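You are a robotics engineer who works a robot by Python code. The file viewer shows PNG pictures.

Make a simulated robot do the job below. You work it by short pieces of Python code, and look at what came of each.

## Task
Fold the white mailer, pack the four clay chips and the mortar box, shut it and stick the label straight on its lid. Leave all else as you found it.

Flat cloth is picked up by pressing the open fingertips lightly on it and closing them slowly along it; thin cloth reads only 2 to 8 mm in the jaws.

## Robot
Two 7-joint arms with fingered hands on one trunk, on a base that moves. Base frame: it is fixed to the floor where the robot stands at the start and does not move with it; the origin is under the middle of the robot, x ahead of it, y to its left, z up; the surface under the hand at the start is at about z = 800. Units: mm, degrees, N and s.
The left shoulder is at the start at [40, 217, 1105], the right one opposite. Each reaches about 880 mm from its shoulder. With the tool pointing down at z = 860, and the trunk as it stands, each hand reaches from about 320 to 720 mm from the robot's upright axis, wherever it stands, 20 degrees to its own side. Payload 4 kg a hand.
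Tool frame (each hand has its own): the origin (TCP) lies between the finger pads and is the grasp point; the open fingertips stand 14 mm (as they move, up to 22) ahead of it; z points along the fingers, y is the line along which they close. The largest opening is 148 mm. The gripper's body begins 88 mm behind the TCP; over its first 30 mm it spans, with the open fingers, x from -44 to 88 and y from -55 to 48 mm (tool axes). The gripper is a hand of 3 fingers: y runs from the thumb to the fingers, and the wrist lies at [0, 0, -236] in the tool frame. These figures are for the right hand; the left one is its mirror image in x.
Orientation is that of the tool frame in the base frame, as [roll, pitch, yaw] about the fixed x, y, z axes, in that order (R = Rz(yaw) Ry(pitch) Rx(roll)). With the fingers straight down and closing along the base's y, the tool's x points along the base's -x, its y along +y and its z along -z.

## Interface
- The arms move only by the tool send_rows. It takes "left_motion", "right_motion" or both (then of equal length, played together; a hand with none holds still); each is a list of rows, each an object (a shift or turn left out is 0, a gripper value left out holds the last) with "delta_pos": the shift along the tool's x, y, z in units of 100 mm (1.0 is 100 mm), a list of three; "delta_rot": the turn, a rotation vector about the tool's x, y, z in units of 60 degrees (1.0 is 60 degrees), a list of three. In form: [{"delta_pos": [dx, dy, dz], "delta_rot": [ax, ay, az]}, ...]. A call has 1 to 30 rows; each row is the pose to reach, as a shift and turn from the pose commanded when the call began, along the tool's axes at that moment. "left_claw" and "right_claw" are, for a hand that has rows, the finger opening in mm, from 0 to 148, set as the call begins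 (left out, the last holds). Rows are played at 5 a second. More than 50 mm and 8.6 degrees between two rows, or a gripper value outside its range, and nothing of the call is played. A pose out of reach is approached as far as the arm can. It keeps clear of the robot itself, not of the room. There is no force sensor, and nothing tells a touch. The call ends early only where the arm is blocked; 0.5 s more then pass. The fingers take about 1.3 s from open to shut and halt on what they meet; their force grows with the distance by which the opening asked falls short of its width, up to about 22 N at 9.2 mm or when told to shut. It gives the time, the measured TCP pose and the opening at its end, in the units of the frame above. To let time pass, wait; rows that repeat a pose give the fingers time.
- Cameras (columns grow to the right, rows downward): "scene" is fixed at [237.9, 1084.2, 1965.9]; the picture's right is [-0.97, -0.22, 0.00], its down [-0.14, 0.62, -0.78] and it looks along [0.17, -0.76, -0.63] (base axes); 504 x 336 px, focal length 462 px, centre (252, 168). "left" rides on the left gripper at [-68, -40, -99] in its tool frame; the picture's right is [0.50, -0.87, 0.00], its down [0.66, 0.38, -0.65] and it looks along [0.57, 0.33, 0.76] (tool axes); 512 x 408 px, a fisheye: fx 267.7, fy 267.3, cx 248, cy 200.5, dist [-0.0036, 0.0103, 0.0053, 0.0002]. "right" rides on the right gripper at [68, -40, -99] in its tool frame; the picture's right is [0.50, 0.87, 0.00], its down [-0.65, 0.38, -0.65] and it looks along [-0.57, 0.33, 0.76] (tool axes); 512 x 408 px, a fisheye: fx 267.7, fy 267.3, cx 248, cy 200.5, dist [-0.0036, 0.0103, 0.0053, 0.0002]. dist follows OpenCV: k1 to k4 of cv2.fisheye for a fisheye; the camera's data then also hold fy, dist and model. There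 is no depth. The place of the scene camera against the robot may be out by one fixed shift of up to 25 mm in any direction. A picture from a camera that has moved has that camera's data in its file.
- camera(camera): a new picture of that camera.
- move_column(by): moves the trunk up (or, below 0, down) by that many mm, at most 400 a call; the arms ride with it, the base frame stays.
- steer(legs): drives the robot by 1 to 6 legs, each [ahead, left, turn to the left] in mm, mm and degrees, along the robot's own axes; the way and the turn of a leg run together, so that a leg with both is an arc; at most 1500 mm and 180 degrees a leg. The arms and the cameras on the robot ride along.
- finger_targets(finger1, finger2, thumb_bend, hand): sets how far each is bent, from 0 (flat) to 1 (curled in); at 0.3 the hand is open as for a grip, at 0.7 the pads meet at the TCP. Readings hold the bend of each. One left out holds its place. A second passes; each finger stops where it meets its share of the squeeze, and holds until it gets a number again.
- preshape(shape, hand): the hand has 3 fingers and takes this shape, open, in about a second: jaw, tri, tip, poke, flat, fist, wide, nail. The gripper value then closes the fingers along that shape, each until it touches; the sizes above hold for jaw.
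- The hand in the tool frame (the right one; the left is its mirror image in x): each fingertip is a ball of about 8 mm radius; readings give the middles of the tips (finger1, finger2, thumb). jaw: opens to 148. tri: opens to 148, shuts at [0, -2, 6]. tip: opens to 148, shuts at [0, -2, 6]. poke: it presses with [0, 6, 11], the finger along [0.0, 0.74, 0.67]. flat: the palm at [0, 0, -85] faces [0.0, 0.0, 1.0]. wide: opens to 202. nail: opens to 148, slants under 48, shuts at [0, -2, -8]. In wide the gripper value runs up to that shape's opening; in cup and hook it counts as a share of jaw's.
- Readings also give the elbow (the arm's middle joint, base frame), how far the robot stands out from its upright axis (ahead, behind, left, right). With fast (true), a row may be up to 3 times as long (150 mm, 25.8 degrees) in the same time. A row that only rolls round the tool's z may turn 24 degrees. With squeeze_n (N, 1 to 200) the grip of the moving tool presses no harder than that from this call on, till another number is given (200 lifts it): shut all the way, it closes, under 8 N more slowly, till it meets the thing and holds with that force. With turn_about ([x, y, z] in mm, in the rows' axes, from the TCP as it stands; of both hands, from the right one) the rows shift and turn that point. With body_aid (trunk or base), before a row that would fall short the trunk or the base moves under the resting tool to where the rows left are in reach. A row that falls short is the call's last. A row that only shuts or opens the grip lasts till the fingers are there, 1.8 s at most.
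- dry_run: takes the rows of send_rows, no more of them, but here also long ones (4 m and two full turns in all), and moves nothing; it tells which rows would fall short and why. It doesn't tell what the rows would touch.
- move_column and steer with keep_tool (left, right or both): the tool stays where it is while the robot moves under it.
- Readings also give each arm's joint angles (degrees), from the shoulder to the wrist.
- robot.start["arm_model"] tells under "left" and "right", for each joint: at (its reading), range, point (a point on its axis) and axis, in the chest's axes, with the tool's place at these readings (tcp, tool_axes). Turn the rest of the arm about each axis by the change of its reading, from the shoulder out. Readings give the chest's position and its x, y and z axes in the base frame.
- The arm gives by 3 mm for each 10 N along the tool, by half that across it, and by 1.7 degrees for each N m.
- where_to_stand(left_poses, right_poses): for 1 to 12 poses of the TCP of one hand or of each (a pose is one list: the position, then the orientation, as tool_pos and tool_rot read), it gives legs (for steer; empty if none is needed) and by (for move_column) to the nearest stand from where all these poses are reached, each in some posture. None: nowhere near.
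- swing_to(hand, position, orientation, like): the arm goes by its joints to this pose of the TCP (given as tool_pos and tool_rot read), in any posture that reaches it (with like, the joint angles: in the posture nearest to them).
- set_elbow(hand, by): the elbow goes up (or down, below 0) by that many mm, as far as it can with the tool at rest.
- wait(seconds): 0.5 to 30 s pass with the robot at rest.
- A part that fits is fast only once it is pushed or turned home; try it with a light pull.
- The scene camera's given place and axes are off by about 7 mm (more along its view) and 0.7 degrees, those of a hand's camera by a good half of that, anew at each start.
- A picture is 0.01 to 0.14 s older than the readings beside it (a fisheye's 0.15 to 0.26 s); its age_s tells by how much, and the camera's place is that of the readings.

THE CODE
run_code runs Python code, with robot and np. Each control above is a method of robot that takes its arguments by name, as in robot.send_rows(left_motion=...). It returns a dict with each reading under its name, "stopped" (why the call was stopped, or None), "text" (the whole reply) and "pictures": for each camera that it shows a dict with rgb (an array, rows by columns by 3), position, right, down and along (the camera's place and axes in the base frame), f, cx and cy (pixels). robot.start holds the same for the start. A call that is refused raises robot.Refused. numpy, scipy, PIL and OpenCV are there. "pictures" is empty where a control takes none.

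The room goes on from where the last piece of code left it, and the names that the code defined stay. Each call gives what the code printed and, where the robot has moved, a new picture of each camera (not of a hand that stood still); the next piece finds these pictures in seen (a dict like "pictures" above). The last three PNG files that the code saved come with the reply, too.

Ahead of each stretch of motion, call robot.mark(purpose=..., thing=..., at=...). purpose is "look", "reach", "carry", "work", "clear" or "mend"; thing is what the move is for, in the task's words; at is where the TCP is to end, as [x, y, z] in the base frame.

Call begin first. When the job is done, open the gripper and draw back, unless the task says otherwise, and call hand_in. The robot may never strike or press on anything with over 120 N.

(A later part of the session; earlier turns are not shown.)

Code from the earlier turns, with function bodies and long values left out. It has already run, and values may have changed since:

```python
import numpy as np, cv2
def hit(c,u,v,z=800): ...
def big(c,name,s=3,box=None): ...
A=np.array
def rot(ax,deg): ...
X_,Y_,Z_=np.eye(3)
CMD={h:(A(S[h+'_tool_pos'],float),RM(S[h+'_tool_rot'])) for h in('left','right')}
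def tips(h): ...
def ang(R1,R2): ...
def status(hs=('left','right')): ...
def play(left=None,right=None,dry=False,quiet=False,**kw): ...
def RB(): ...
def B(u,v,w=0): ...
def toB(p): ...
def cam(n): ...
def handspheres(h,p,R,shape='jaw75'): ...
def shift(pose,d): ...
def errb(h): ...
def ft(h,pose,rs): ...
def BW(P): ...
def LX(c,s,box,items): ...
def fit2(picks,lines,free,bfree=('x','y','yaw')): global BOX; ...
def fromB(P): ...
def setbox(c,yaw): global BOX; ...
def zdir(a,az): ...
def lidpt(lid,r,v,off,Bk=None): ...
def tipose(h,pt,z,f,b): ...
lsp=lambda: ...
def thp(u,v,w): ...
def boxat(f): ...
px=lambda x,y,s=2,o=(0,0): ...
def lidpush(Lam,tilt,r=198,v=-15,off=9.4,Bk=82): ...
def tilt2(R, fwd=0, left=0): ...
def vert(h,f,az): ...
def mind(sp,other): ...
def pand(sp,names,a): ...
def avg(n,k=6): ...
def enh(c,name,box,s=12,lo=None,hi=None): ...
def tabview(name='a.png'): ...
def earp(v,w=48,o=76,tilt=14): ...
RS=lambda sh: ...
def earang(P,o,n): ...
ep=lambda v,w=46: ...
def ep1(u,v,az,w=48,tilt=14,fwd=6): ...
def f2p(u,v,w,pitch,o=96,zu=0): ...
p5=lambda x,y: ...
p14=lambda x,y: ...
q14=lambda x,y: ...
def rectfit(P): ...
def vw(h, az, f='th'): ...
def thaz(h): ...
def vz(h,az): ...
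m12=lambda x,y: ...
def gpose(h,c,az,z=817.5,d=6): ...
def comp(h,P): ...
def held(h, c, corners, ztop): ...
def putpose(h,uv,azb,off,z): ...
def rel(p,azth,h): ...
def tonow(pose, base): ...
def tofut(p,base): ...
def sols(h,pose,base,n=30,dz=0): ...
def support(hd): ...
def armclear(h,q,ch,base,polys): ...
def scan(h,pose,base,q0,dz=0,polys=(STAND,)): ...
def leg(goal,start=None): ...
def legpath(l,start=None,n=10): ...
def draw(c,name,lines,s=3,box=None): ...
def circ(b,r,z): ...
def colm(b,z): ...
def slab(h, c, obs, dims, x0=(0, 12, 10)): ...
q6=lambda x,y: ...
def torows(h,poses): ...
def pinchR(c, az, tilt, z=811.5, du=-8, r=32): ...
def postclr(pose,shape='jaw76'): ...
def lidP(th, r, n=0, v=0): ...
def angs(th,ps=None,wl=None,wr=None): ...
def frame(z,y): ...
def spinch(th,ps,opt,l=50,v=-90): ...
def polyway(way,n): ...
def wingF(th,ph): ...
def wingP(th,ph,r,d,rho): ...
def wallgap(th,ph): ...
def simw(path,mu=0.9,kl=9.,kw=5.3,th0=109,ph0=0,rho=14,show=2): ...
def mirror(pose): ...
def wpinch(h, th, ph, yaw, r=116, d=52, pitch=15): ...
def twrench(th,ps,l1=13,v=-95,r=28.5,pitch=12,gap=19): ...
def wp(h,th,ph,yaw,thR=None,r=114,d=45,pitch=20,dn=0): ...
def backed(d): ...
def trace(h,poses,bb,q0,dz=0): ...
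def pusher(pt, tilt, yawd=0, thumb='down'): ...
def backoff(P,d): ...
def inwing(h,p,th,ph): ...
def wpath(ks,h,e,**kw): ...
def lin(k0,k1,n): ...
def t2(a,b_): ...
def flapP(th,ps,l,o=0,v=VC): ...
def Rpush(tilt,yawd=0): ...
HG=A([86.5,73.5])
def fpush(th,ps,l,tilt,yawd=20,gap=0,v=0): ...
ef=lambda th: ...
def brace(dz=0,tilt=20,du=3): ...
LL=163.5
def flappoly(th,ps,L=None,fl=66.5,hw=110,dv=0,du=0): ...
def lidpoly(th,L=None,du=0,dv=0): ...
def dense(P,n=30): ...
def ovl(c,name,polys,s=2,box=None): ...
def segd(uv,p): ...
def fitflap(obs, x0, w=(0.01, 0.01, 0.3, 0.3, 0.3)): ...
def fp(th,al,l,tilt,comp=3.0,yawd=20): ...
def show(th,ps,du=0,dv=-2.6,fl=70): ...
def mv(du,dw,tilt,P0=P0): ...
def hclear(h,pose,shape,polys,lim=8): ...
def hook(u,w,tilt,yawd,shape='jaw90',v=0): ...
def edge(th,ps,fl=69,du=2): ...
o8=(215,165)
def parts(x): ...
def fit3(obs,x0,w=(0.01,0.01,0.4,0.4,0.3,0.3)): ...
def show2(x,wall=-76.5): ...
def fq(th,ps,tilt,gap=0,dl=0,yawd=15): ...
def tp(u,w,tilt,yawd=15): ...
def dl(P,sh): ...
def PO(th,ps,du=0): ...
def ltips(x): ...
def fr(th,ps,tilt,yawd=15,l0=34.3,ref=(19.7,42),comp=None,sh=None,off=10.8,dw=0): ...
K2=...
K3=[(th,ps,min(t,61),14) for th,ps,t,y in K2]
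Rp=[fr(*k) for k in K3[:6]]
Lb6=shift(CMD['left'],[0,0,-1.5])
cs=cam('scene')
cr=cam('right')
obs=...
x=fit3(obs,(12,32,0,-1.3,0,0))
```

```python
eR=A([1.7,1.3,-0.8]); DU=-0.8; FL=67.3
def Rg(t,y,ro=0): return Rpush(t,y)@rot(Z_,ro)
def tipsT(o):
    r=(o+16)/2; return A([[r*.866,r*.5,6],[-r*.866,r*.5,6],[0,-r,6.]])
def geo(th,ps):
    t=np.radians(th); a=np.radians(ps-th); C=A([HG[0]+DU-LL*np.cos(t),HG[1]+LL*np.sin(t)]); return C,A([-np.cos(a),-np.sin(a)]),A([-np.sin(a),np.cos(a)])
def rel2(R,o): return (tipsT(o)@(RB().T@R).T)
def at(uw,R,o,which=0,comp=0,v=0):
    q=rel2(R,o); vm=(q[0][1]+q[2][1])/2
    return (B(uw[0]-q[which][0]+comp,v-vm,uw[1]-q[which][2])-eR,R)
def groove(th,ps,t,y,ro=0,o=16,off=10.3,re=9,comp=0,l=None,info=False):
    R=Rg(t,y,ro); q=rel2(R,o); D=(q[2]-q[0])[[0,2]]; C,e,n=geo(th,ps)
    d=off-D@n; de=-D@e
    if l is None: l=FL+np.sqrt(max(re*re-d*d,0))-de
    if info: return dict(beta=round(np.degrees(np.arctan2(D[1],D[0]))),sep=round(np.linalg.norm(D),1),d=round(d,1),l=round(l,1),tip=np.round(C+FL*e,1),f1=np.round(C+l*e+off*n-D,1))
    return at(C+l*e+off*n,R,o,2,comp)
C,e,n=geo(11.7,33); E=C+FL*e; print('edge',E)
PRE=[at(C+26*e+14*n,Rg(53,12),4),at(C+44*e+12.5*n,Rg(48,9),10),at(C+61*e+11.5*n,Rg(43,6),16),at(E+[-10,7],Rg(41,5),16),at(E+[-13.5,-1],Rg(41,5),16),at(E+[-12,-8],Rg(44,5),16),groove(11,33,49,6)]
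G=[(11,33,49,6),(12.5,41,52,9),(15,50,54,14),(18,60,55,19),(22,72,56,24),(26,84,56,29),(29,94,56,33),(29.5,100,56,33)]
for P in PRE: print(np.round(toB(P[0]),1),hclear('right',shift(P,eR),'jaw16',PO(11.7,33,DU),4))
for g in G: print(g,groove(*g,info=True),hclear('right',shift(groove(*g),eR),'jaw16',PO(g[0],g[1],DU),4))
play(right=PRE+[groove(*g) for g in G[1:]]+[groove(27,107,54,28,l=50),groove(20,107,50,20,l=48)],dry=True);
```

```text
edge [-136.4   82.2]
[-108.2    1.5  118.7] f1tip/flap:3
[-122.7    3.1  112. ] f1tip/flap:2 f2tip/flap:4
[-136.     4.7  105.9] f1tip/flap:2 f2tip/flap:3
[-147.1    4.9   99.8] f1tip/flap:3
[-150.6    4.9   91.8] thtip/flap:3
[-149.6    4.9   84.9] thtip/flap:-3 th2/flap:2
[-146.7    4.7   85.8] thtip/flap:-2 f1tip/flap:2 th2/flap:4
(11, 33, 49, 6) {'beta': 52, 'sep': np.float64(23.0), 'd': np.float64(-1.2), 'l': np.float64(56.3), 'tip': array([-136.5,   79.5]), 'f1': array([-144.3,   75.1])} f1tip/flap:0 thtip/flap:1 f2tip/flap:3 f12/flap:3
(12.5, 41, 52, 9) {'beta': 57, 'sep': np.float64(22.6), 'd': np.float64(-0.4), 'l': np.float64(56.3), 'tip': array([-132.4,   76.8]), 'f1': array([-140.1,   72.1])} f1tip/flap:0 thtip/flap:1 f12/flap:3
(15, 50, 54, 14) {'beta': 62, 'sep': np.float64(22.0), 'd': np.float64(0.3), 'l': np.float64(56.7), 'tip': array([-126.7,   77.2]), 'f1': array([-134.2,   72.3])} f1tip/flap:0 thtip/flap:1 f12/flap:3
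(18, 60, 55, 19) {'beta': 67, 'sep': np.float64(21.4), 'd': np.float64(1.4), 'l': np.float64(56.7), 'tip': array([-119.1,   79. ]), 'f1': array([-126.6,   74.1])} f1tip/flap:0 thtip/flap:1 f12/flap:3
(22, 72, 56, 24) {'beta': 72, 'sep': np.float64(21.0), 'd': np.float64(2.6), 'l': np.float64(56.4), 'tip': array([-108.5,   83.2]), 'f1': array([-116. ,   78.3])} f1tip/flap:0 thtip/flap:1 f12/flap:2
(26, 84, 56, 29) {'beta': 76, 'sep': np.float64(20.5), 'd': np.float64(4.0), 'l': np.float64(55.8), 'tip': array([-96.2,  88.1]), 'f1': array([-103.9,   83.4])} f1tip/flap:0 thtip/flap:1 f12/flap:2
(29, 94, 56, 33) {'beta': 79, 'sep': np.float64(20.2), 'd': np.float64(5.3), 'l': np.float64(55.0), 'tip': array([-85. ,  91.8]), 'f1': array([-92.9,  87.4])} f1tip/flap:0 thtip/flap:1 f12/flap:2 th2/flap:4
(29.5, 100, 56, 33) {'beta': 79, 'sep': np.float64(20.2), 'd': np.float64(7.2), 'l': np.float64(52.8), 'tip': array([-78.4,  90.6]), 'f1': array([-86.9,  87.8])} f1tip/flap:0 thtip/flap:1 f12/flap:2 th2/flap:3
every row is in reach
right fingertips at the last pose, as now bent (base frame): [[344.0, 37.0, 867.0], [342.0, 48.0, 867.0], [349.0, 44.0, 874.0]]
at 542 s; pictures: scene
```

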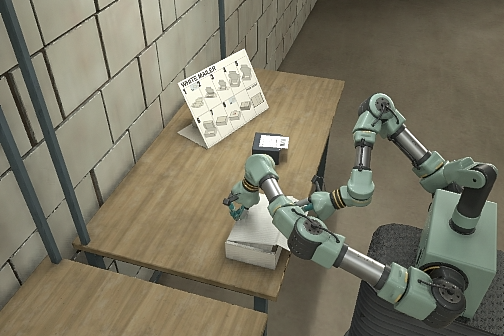

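```python
robot.mark(purpose='mend',thing='tuck flap of the mailer',at=[float(x) for x in PRE[-1][0]])
play(right=PRE,right_claw=16)
cs=cam('scene'); cr=cam('right')
show2((11,33,DU,-2.5,0.8,0)); ltips((11,33,DU,-2.5,0.8,0))
print(np.round([toB(t) for t in tips('right')],1))
```

```text
["right joints allow a turn about the tool's z of: [100.0, -150.0]"]
right pos [291.   47.9 885.4] err [ 1.1  1.7 -0.4] angerr 0.1 open 16.4 bend [0.66, 0.66, 0.65] q [128.8, 7.7, -114.0, 134.3, -146.5, 86.4, 99.6] elb [124.1, -180.6, 1202.5]
l 76.9 off -0.3
l 79.5 off 0.5
l 56.8 off 11.5
crease [-74.1 104.7] tip [-136.5   79.5]
[[-145.3   -7.8   75.6]
 [-148.    20.2   75.4]
 [-131.     8.7   94.1]]
at 544 s; pictures: scene, right, r.png, s.png
```

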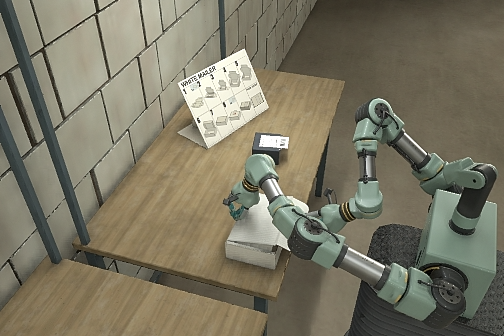

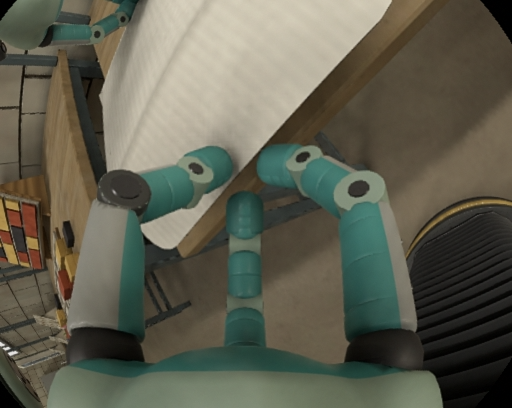

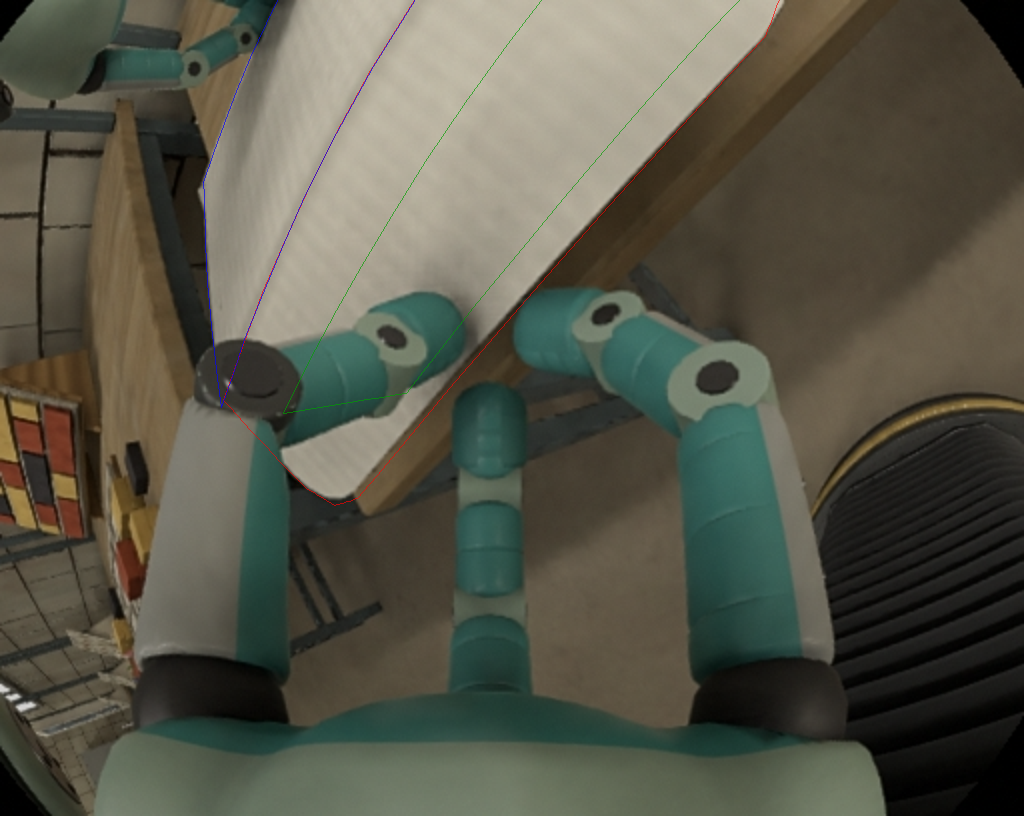

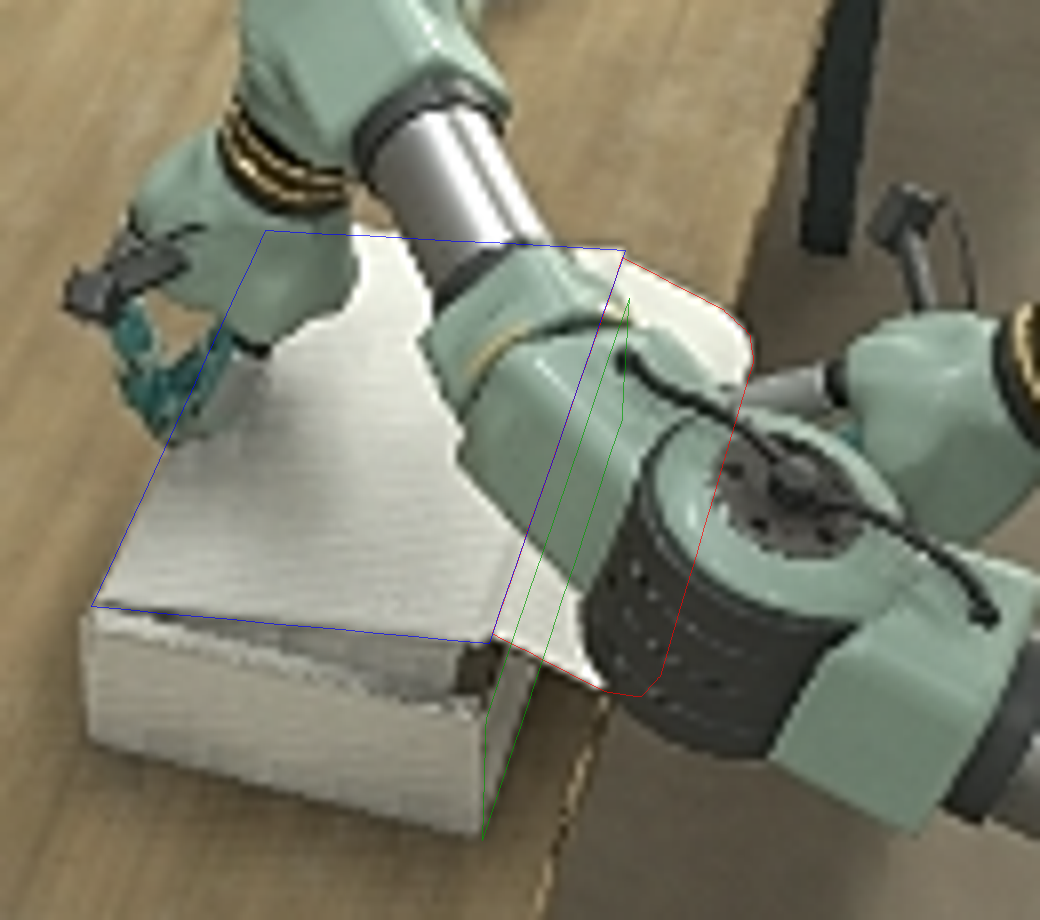

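```python
Rp=[groove(11.7,37,50.5,7.5,comp=0.5)]+[groove(*g,comp=c) for g,c in zip(G[1:5],(1,1.5,2,2))]
robot.mark(purpose='work',thing='tuck flap of the mailer',at=[float(x) for x in Rp[-1][0]])
play(right=Rp); status(['left'])
cs=cam('scene'); cr=cam('right')
show2((22,72,DU,-2.5,0.8,0)); ltips((22,72,DU,-2.5,0.8,0))
print(np.round([toB(t) for t in tips('right')],1))
```

```text
["right joints allow a turn about the tool's z of: [100.0, -270.0]"]
right pos [312.7  43.5 887.9] err [-1.9  1.9 -1.1] angerr 0.2 open 15.7 bend [0.64, 0.66, 0.66] q [125.8, 18.4, -120.5, 137.3, -163.8, 71.1, 95.3] elb [119.6, -251.5, 1179.9]
left pos [526.5  23.3 885.1] err [ 1.3 -0.6  2.3] angerr 0.3 open 0.0 bend [0.71, 0.71, 0.7] q [104.1, 3.8, -93.8, 50.0, -125.0, 101.5, 21.0] elb [266.8, 244.6, 1071.5]
l 82.9 off 2.3
l 84.6 off 12.4
l 58.6 off 11.8
crease [-65.2 134.7] tip [-108.5   83.2]
[[-120.2   -8.2   72.7]
 [-129.    16.6   77.9]
 [-111.9    9.4   97.4]]
at 546 s; pictures: scene, right, r.png, s.png
```

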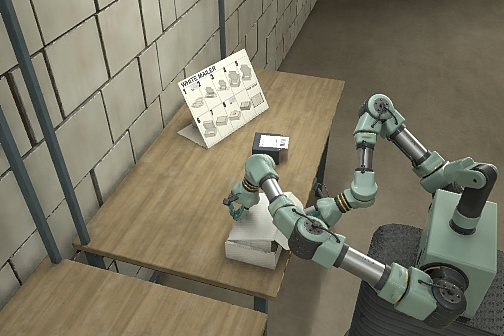

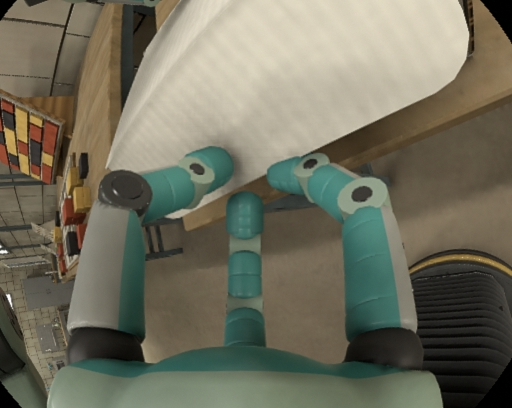

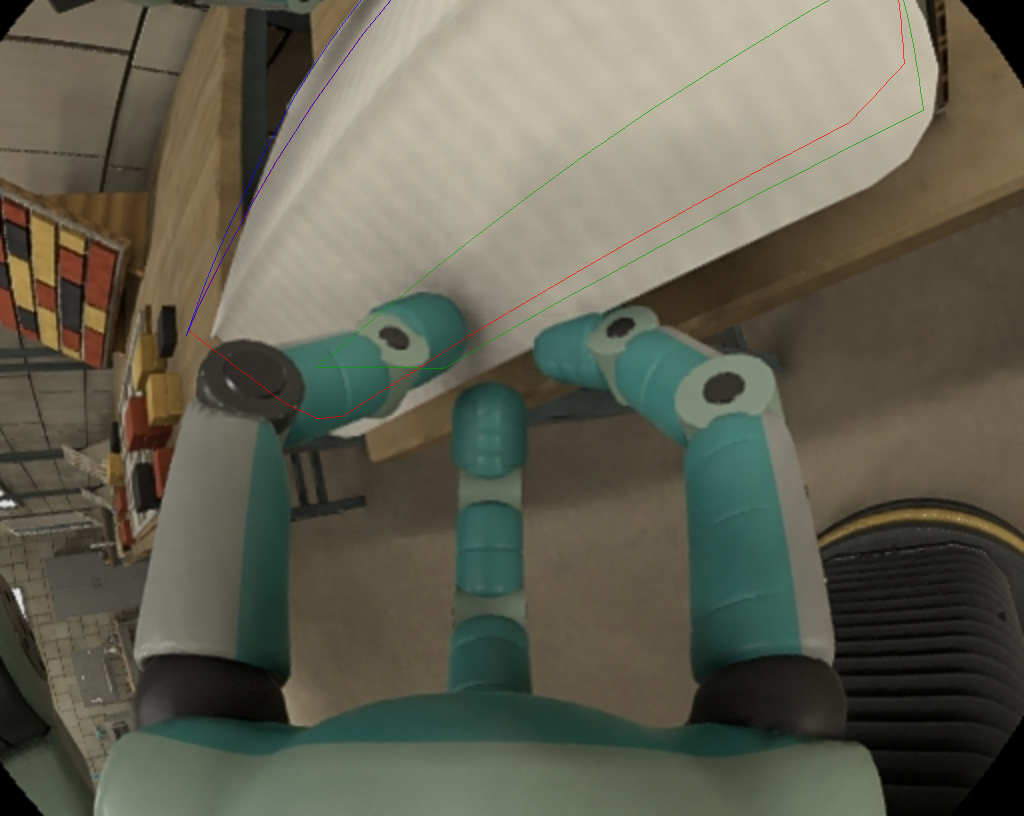

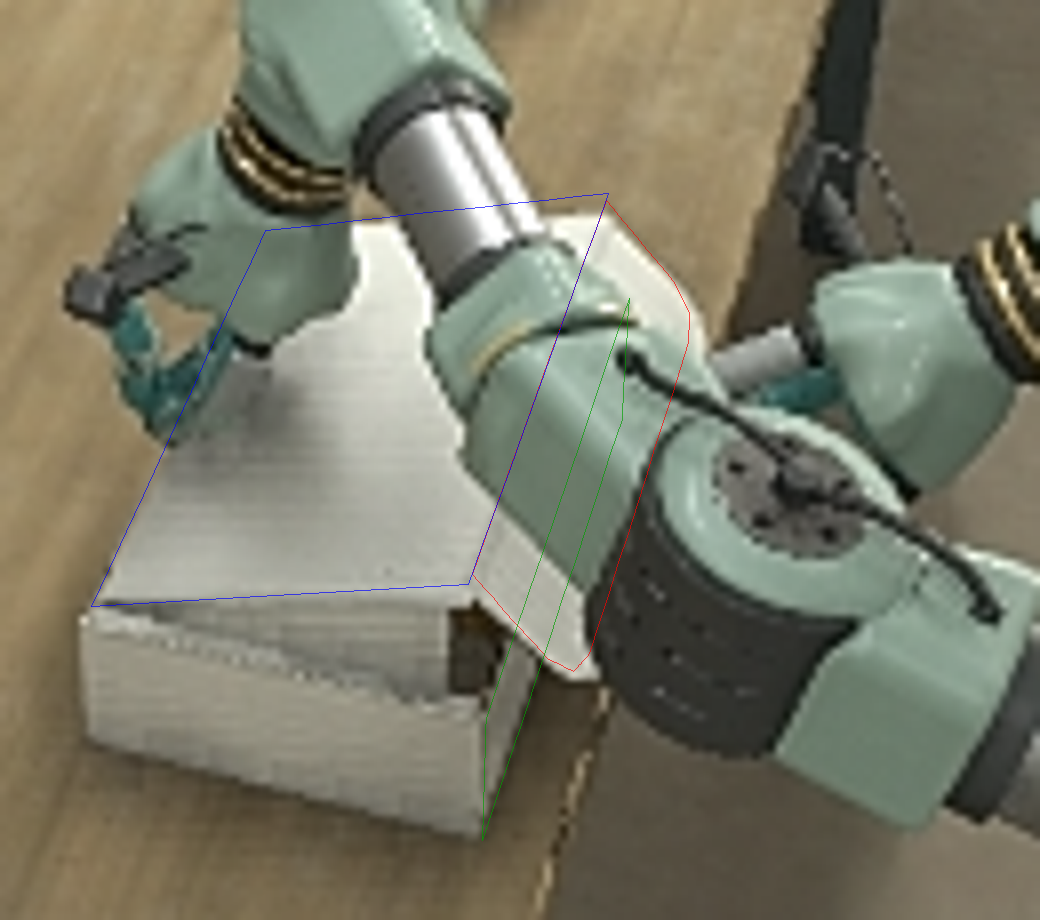

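```python
obs=[(cr,'tip',px(*p),1) for p in [(480,375),(530,350),(660,280),(760,236),(865,188),(440,398),(365,433)]]
obs+=[(cr,'fR',px(*p),1) for p in [(920,3),(935,55),(936,105),(912,155)]]
obs+=[(cr,'lL',px(*p),1) for p in [(216,322),(232,260),(262,175)]]
obs+=[(cs,'fR',px(*p,8,o8),2) for p in [(630,232),(670,270)]]+[(cs,'fL',px(*p,8,o8),2) for p in [(500,612),(550,662)]]+[(cs,'crease',px(*p,8,o8),1) for p in [(487,570),(502,525)]]
obs+=[(cs,'lL',px(*p,8,o8),2) for p in [(250,603),(350,602),(440,602)]]+[(cs,'lR',px(*p,8,o8),2) for p in [(380,221),(580,214)]]
x=fit3(obs,(19,63,DU,-2.5,0.8,0)); show2(x); ltips(x); big(cr,'a.png',8,(220,130,340,220))
```

```text
[18.4 62.9 -0.2 -3.5  2.4  0.4] [0.7 0.4 2.2 0.3 1.6 0.2 1.8 0.4 0.1 0.8 3.  0.5 0.6 0.3 0.4 0.8 0.3 0.8 0.2 0.3 0.1 0.1 0.  0.4 0.5]
l 73.6 off -1.2
l 76.3 off 8.7
l 50.4 off 10.6
crease [-68.6 125.2] tip [-117.7   76.9]
at 546 s; pictures: r.png, s.png, a.png
```

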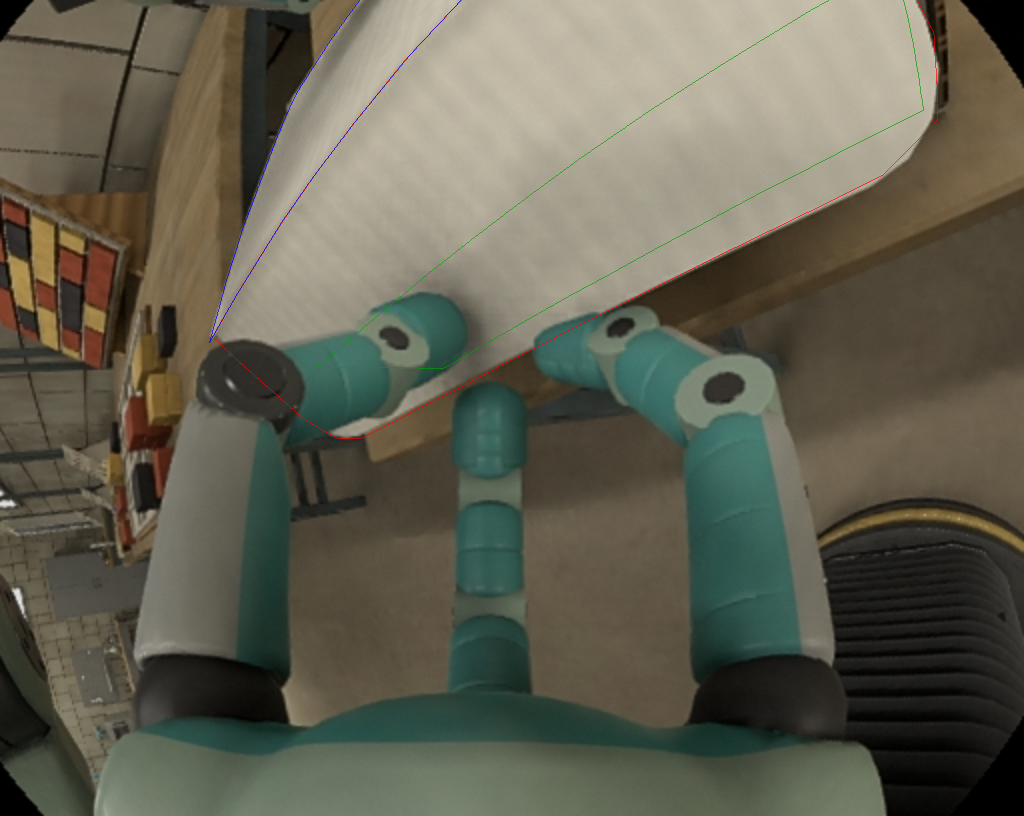

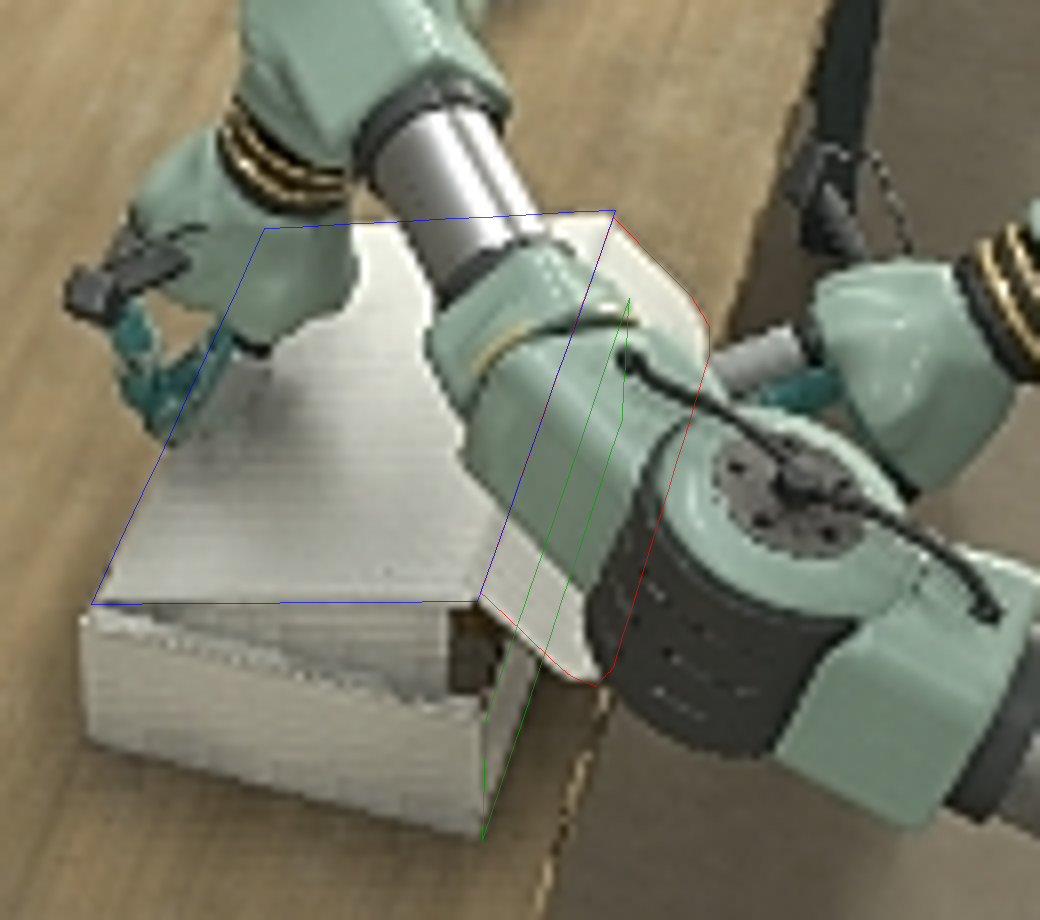

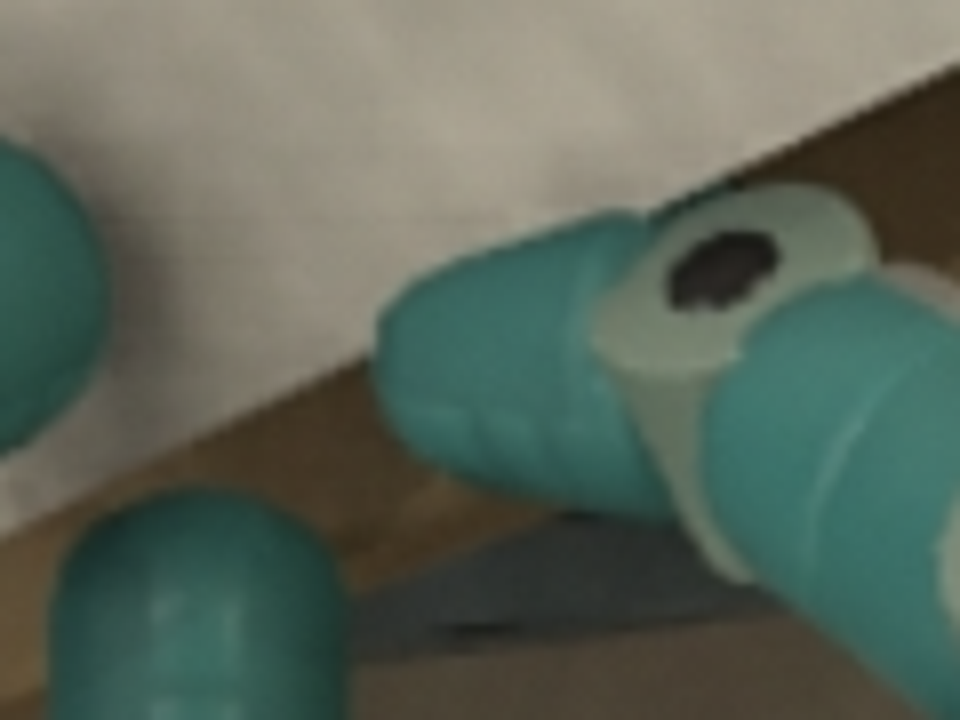

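```python
up=lambda P,dw: shift(P,[0,0,dw])
Rp=[up(groove(24,78,56,26.5,comp=2.5),1.5),up(groove(*G[5],comp=3),3),up(groove(27.7,89,56,31,comp=3),3.5),up(groove(*G[6],comp=3),3.5),up(groove(*G[7],comp=3),3)]
play(right=Rp,dry=True)
robot.mark(purpose='work',thing='tuck flap of the mailer',at=[float(x) for x in Rp[-1][0]])
play(right=Rp); status(['left'])
cs=cam('scene'); cr=cam('right')
show2((28.5,97,DU,-3,2,0)); ltips((28.5,97,DU,-3,2,0))
print(np.round([toB(t) for t in tips('right')],1))
```

```text
every row is in reach
right fingertips at the last pose, as now bent (base frame): [[348.0, 28.0, 885.0], [337.0, 53.0, 891.0], [355.0, 46.0, 910.0]]
["right joints allow a turn about the tool's z of: [150.0, -270.0]"]
right pos [342.6  38.4 902.2] err [-0.   0.4  0.6] angerr 0.2 open 15.7 bend [0.68, 0.66, 0.66] q [123.1, 25.9, -118.8, 130.3, -156.4, 53.7, 83.1] elb [105.7, -296.2, 1154.5]
left pos [527.7  22.8 885.5] err [ 2.5 -1.1  2.7] angerr 0.3 open 0.0 bend [0.71, 0.71, 0.7] q [104.1, 3.8, -93.8, 50.1, -125.0, 101.5, 21.1] elb [265.7, 244.6, 1069.4]
l 59.4 off 5.8
l 71.2 off 18.8
l 45.4 off 8.3
crease [-57.3 151.5] tip [-82.4  87.8]
[[ -84.4   -9.9   98.4]
 [-100.9   12.7   92.2]
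 [ -81.7    8.6  112.3]]
at 548 s; pictures: scene, right, r.png, s.png
```

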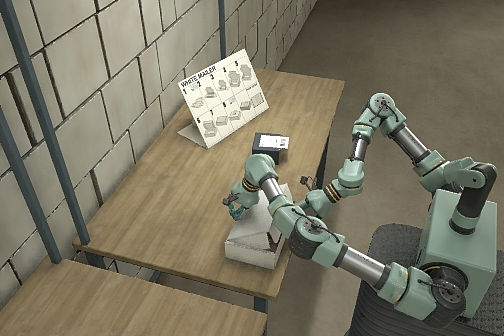

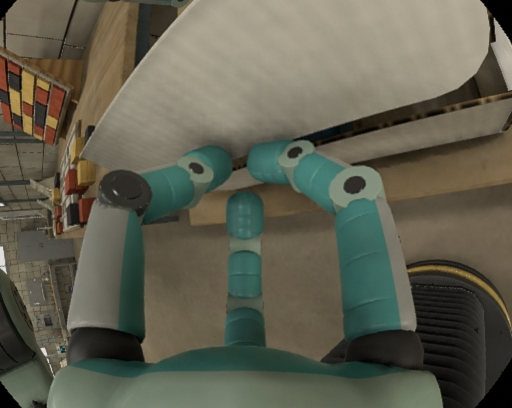

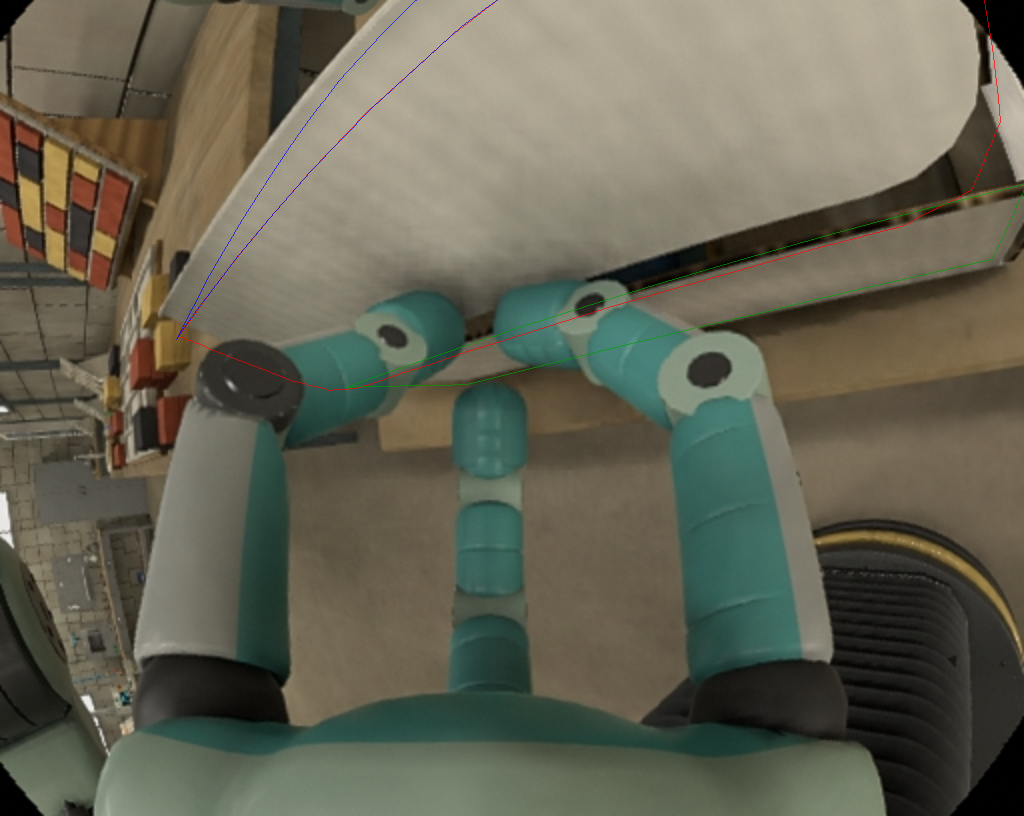

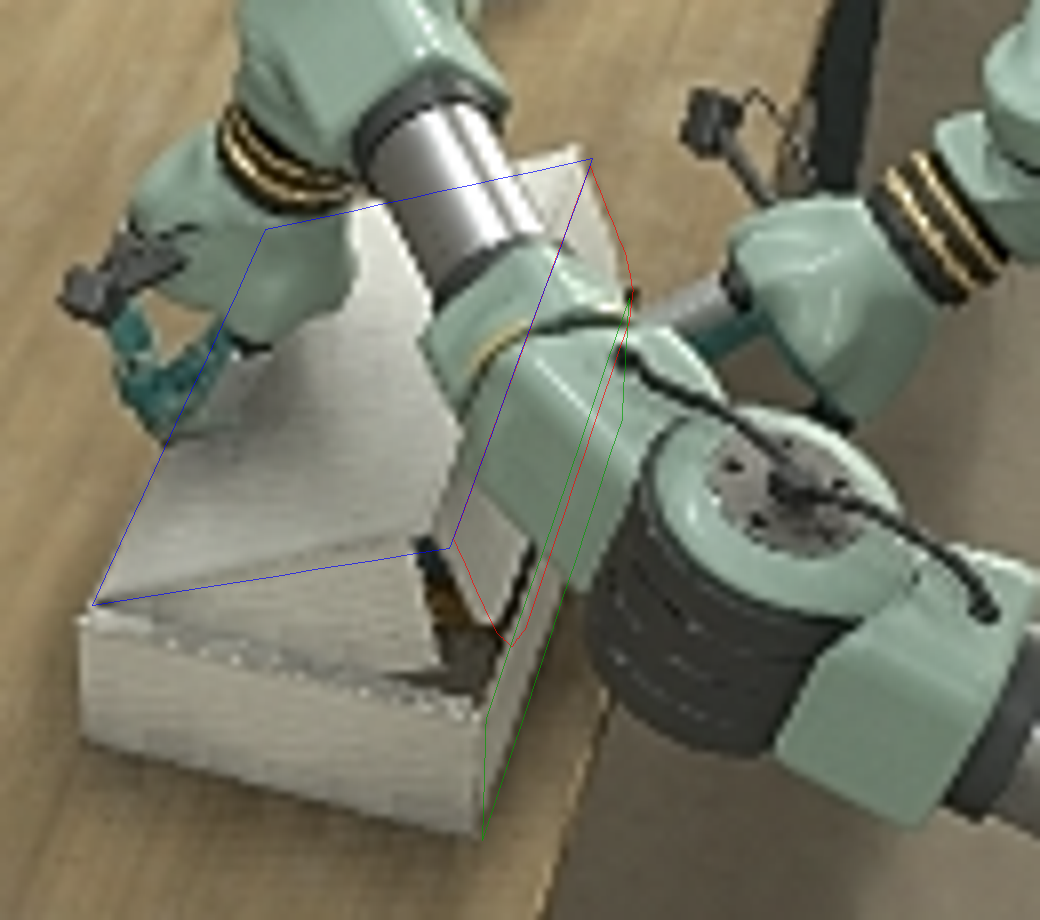

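```python
obs=[(cr,'tip',px(*p),1) for p in [(470,318),(495,310),(590,278),(700,243),(800,213),(880,190)]]
obs+=[(cr,'fR',px(*p),1) for p in [(968,3),(977,50),(974,100),(948,152),(915,176)]]
obs+=[(cr,'fL',px(*p),1) for p in [(185,325),(215,340)]]
obs+=[(cr,'crease',px(*p),.7) for p in [(175,300),(210,235),(270,145),(385,8)]]
obs+=[(cs,'fR',px(*p,8,o8),2) for p in [(590,180),(612,235)]]+[(cs,'fL',px(*p,8,o8),2) for p in [(448,560),(472,608)]]+[(cs,'tip',px(*p,8,o8),2) for p in [(505,595),(525,545)]]+[(cs,'crease',px(*p,8,o8),1) for p in [(440,510),(455,460),(560,190)]]
obs+=[(cs,'lL',px(*p,8,o8),1) for p in [(200,583),(300,558),(400,536)]]+[(cs,'lR',px(*p,8,o8),2) for p in [(540,158),(570,148)]]
x=fit3(obs,(32,103,0,-3,1.5,0)); show2(x); ltips(x); XF=x
for p in [(640,291),(760,254),(900,216),(1000,190),(480,342)]: print('F top',np.round(toB(hit(cr,*px(*p),873.5)),1))
for p in [(700,328),(850,297),(1000,265)]: print('F bot',np.round(toB(hit(cr,*px(*p),800)),1))
print(np.round(toB(cr['position']),1))
```

```text
[ 31.4 100.5   0.8  -2.5   5.   -1.8] [2.6 2.  1.  0.  0.5 0.7 0.4 0.3 0.7 0.  2.3 0.8 0.7 0.8 0.1 0.3 0.2 1.3 1.4 0.7 0.1 2.9 2.2 0.  0.4 0.  0.1 0.4 0.5 0.7 0.3]
l 67.6 off 10.9
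l 79.2 off 24.1
l 53.6 off 13.3
crease [-50.2 157.6] tip [-75.6  90.8]
F top [-76.9 -28.6  73.5]
F top [-76.6 -60.9  73.5]
F top [-76.6 -93.6  73.5]
F top [ -76.5 -116.    73.5]
F top [-76.9  30.8  73.5]
F bot [-77.8 -12.1   0. ]
F bot [-79.2 -70.8   0. ]
F bot [ -79.6 -124.3    0. ]
[-108.   -91.1  189.5]
at 548 s; pictures: r.png, s.png
```

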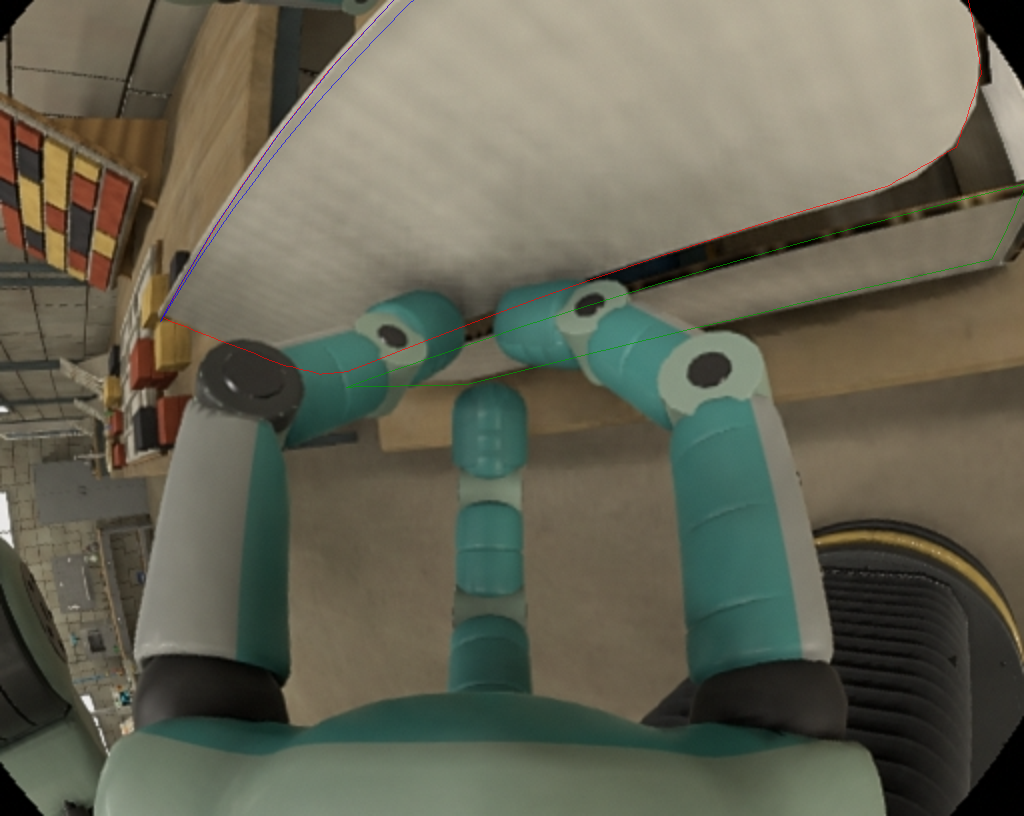

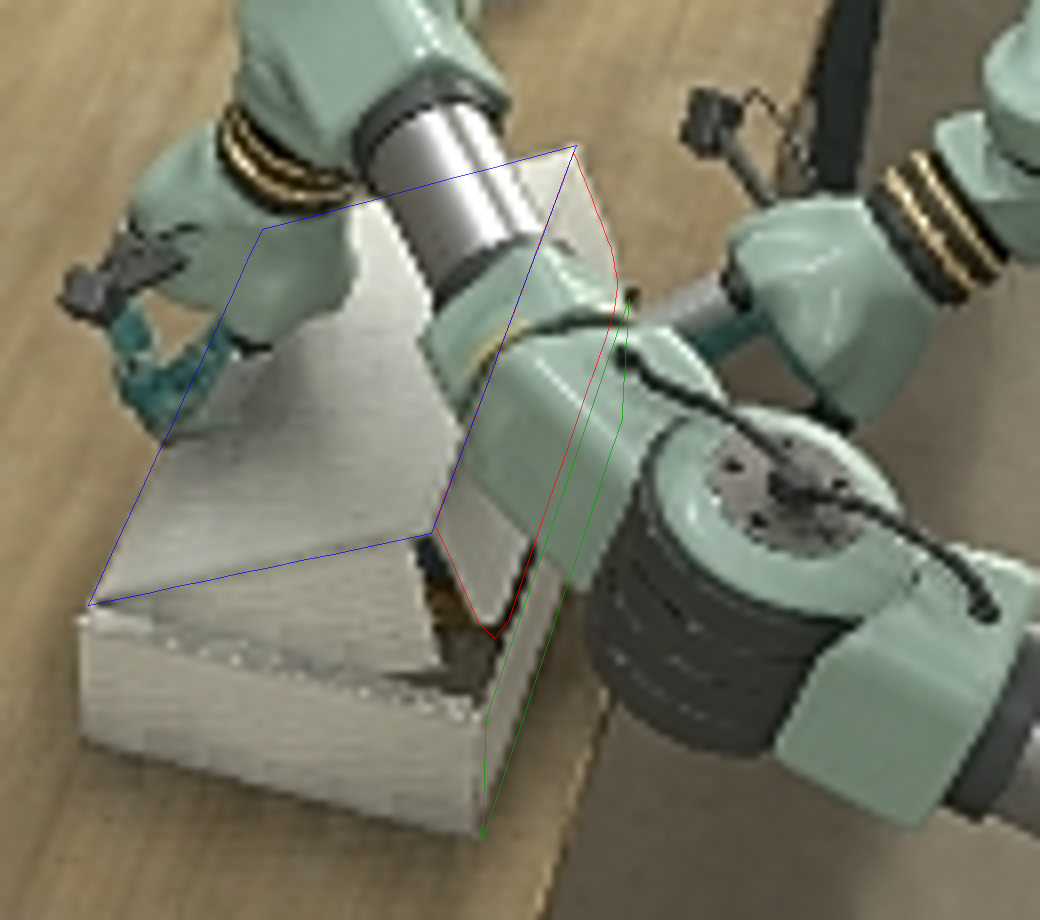

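```python
DU=0.8; LL=162.0; FL=69
L0=CMD['left']; cL=A([0,4,6.])
def ltilt(t,du=0,dw=0):
    R=Rpush(t); return (L0[0]+L0[1]@cL-R@cL+RB()@A([du,0,dw]),R)
print(ang(Rpush(20),L0[1]))
G2=[(31,102.5,55,28,53.5),(30.5,105,53.5,22,53),(29.3,106,52,17,52.5),(27,106.5,52,14,51)]
G3=[(24.5,106.5,51,13,49),(22,106.5,50,12,47),(19.5,106,50,12,45)]
gp=lambda g: groove(g[0],g[1],g[2],g[3],l=g[4],off=10.8,comp=2)
print(np.round(toB(CMD['right'][0]),1))
for g,t in zip(G2+G3,(21,23,25,28,31,33.5,36)):
    P=gp(g); Lp=ltilt(t); oth=handspheres('left',*shift(Lp,[2,-1,2.5]),'jaw0')
    print(np.round(toB(P[0]),1),groove(g[0],g[1],g[2],g[3],l=g[4],off=10.8,info=True)['f1'],hclear('right',shift(P,eR-RB()@A([2,0,0])),'jaw16',PO(g[0],g[1],DU),4),'|',hclear('left',shift(Lp,[2,-1,2.5]),'jaw0',PO(g[0],g[1],DU),3),dl(P,'jaw16'))
Lp=[ltilt(t) for t in (21,23,25,28,31,33.5,36)]
play(left=Lp,right=[gp(g) for g in G2+G3],dry=True);
```

```text
7.429900072622797e-15
[-93.5   0.5 101.6]
[-90.1   1.3 100.8] [-83.7  90. ] thtip/flap:1 f1tip/flap:3 th2/flap:4 | f2tip/lid:-4 f1tip/lid:-4 f12/lid:-4 f22/lid:-4 f21/lid:-1 f11/lid:-1 (85, 'th1', 'palm')
[-89.    2.3  99. ] [-84.2  88.2] thtip/flap:1 th2/flap:4 | f1tip/lid:-4 f2tip/lid:-4 f12/lid:-4 f22/lid:-4 f21/lid:-2 f11/lid:-2 (79, 'th1', 'palm')
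[-89.4   3.1  96.1] [-85.9  85.3] thtip/flap:1 th2/flap:3 | f2tip/lid:-4 f1tip/lid:-4 f12/lid:-4 f22/lid:-4 f11/lid:-2 f21/lid:-2 (76, 'th1', 'palm')
[-90.    3.6  90.8] [-87.2  80. ] thtip/flap:1 th2/flap:3 f1tip/F:3 | f2tip/lid:-4 f1tip/lid:-4 f22/lid:-4 f12/lid:-4 f21/lid:-2 f11/lid:-2 (73, 'th1', 'body')
[-90.9   3.7  85.8] [-88.5  75. ] thtip/flap:1 f1tip/F:3 th2/flap:3 | f2tip/lid:-4 f1tip/lid:-4 f22/lid:-4 f12/lid:-4 f11/lid:-2 f21/lid:-2 (68, 'th1', 'body')
[-91.6   3.9  80.8] [-89.7  70.1] thtip/flap:1 th2/flap:2 f1tip/F:4 | f2tip/lid:-4 f1tip/lid:-4 f22/lid:-4 f12/lid:-4 f11/lid:-2 f21/lid:-2 (63, 'th1', 'body')
[-92.4   3.9  75.7] [-90.4  64.9] thtip/F:1 thtip/flap:1 th2/flap:2 | f1tip/lid:-4 f2tip/lid:-4 f22/lid:-4 f12/lid:-4 f11/lid:-2 f21/lid:-2 (60, 'th1', 'body')
every row is in reach
left fingertips at the last pose, as now bent (base frame): [[526.0, 29.0, 877.0], [525.0, 18.0, 876.0], [533.0, 22.0, 881.0]]
right fingertips at the last pose, as now bent (base frame): [[348.0, 30.0, 871.0], [342.0, 57.0, 865.0], [359.0, 45.0, 883.0]]
at 548 s; pictures: scene
```

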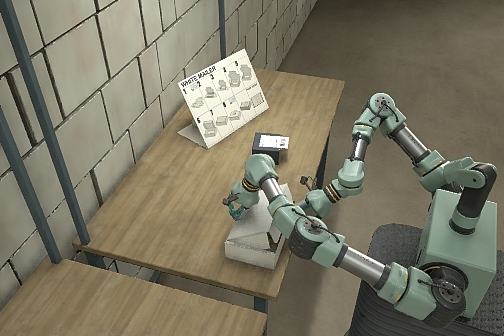

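```python
Rp=[gp(g) for g in G2]
robot.mark(purpose='work',thing='tuck flap of the mailer',at=[float(x) for x in Rp[-1][0]])
play(left=Lp[:4],right=Rp)
cs=cam('scene'); cr=cam('right')
xx=(27,106.5,0.8,-2.5,2.5,0); show2(xx); ltips(xx)
print(np.round([toB(t) for t in tips('right')],1))
```

```text
["left joints allow a turn about the tool's z of: [210.0, -150.0]", "right joints allow a turn about the tool's z of: [110.0, -310.0]"]
left pos [526.9  23.  888.5] err [ 2.7 -1.   5.5] angerr 0.2 open 0.0 bend [0.71, 0.71, 0.7] q [104.0, 7.9, -94.0, 63.3, -131.3, 97.2, 32.8] elb [269.0, 271.0, 1070.3]
right pos [346.7  43.2 892.3] err [0.4 2.4 1.5] angerr 0.2 open 16.7 bend [0.65, 0.66, 0.65] q [125.5, 13.5, -117.8, 128.0, -151.8, 74.2, 92.1] elb [128.8, -223.5, 1182.7]
l 69.4 off 17.6
l 70.4 off 24.7
l 48.3 off 12.4
crease [-56.3 147. ] tip [-68.9  79.2]
[[-86.3  -7.7  82. ]
 [-93.5  19.4  82.3]
 [-77.3   8.8 101.8]]
at 549 s; pictures: scene, right, left, r.png, s.png
```

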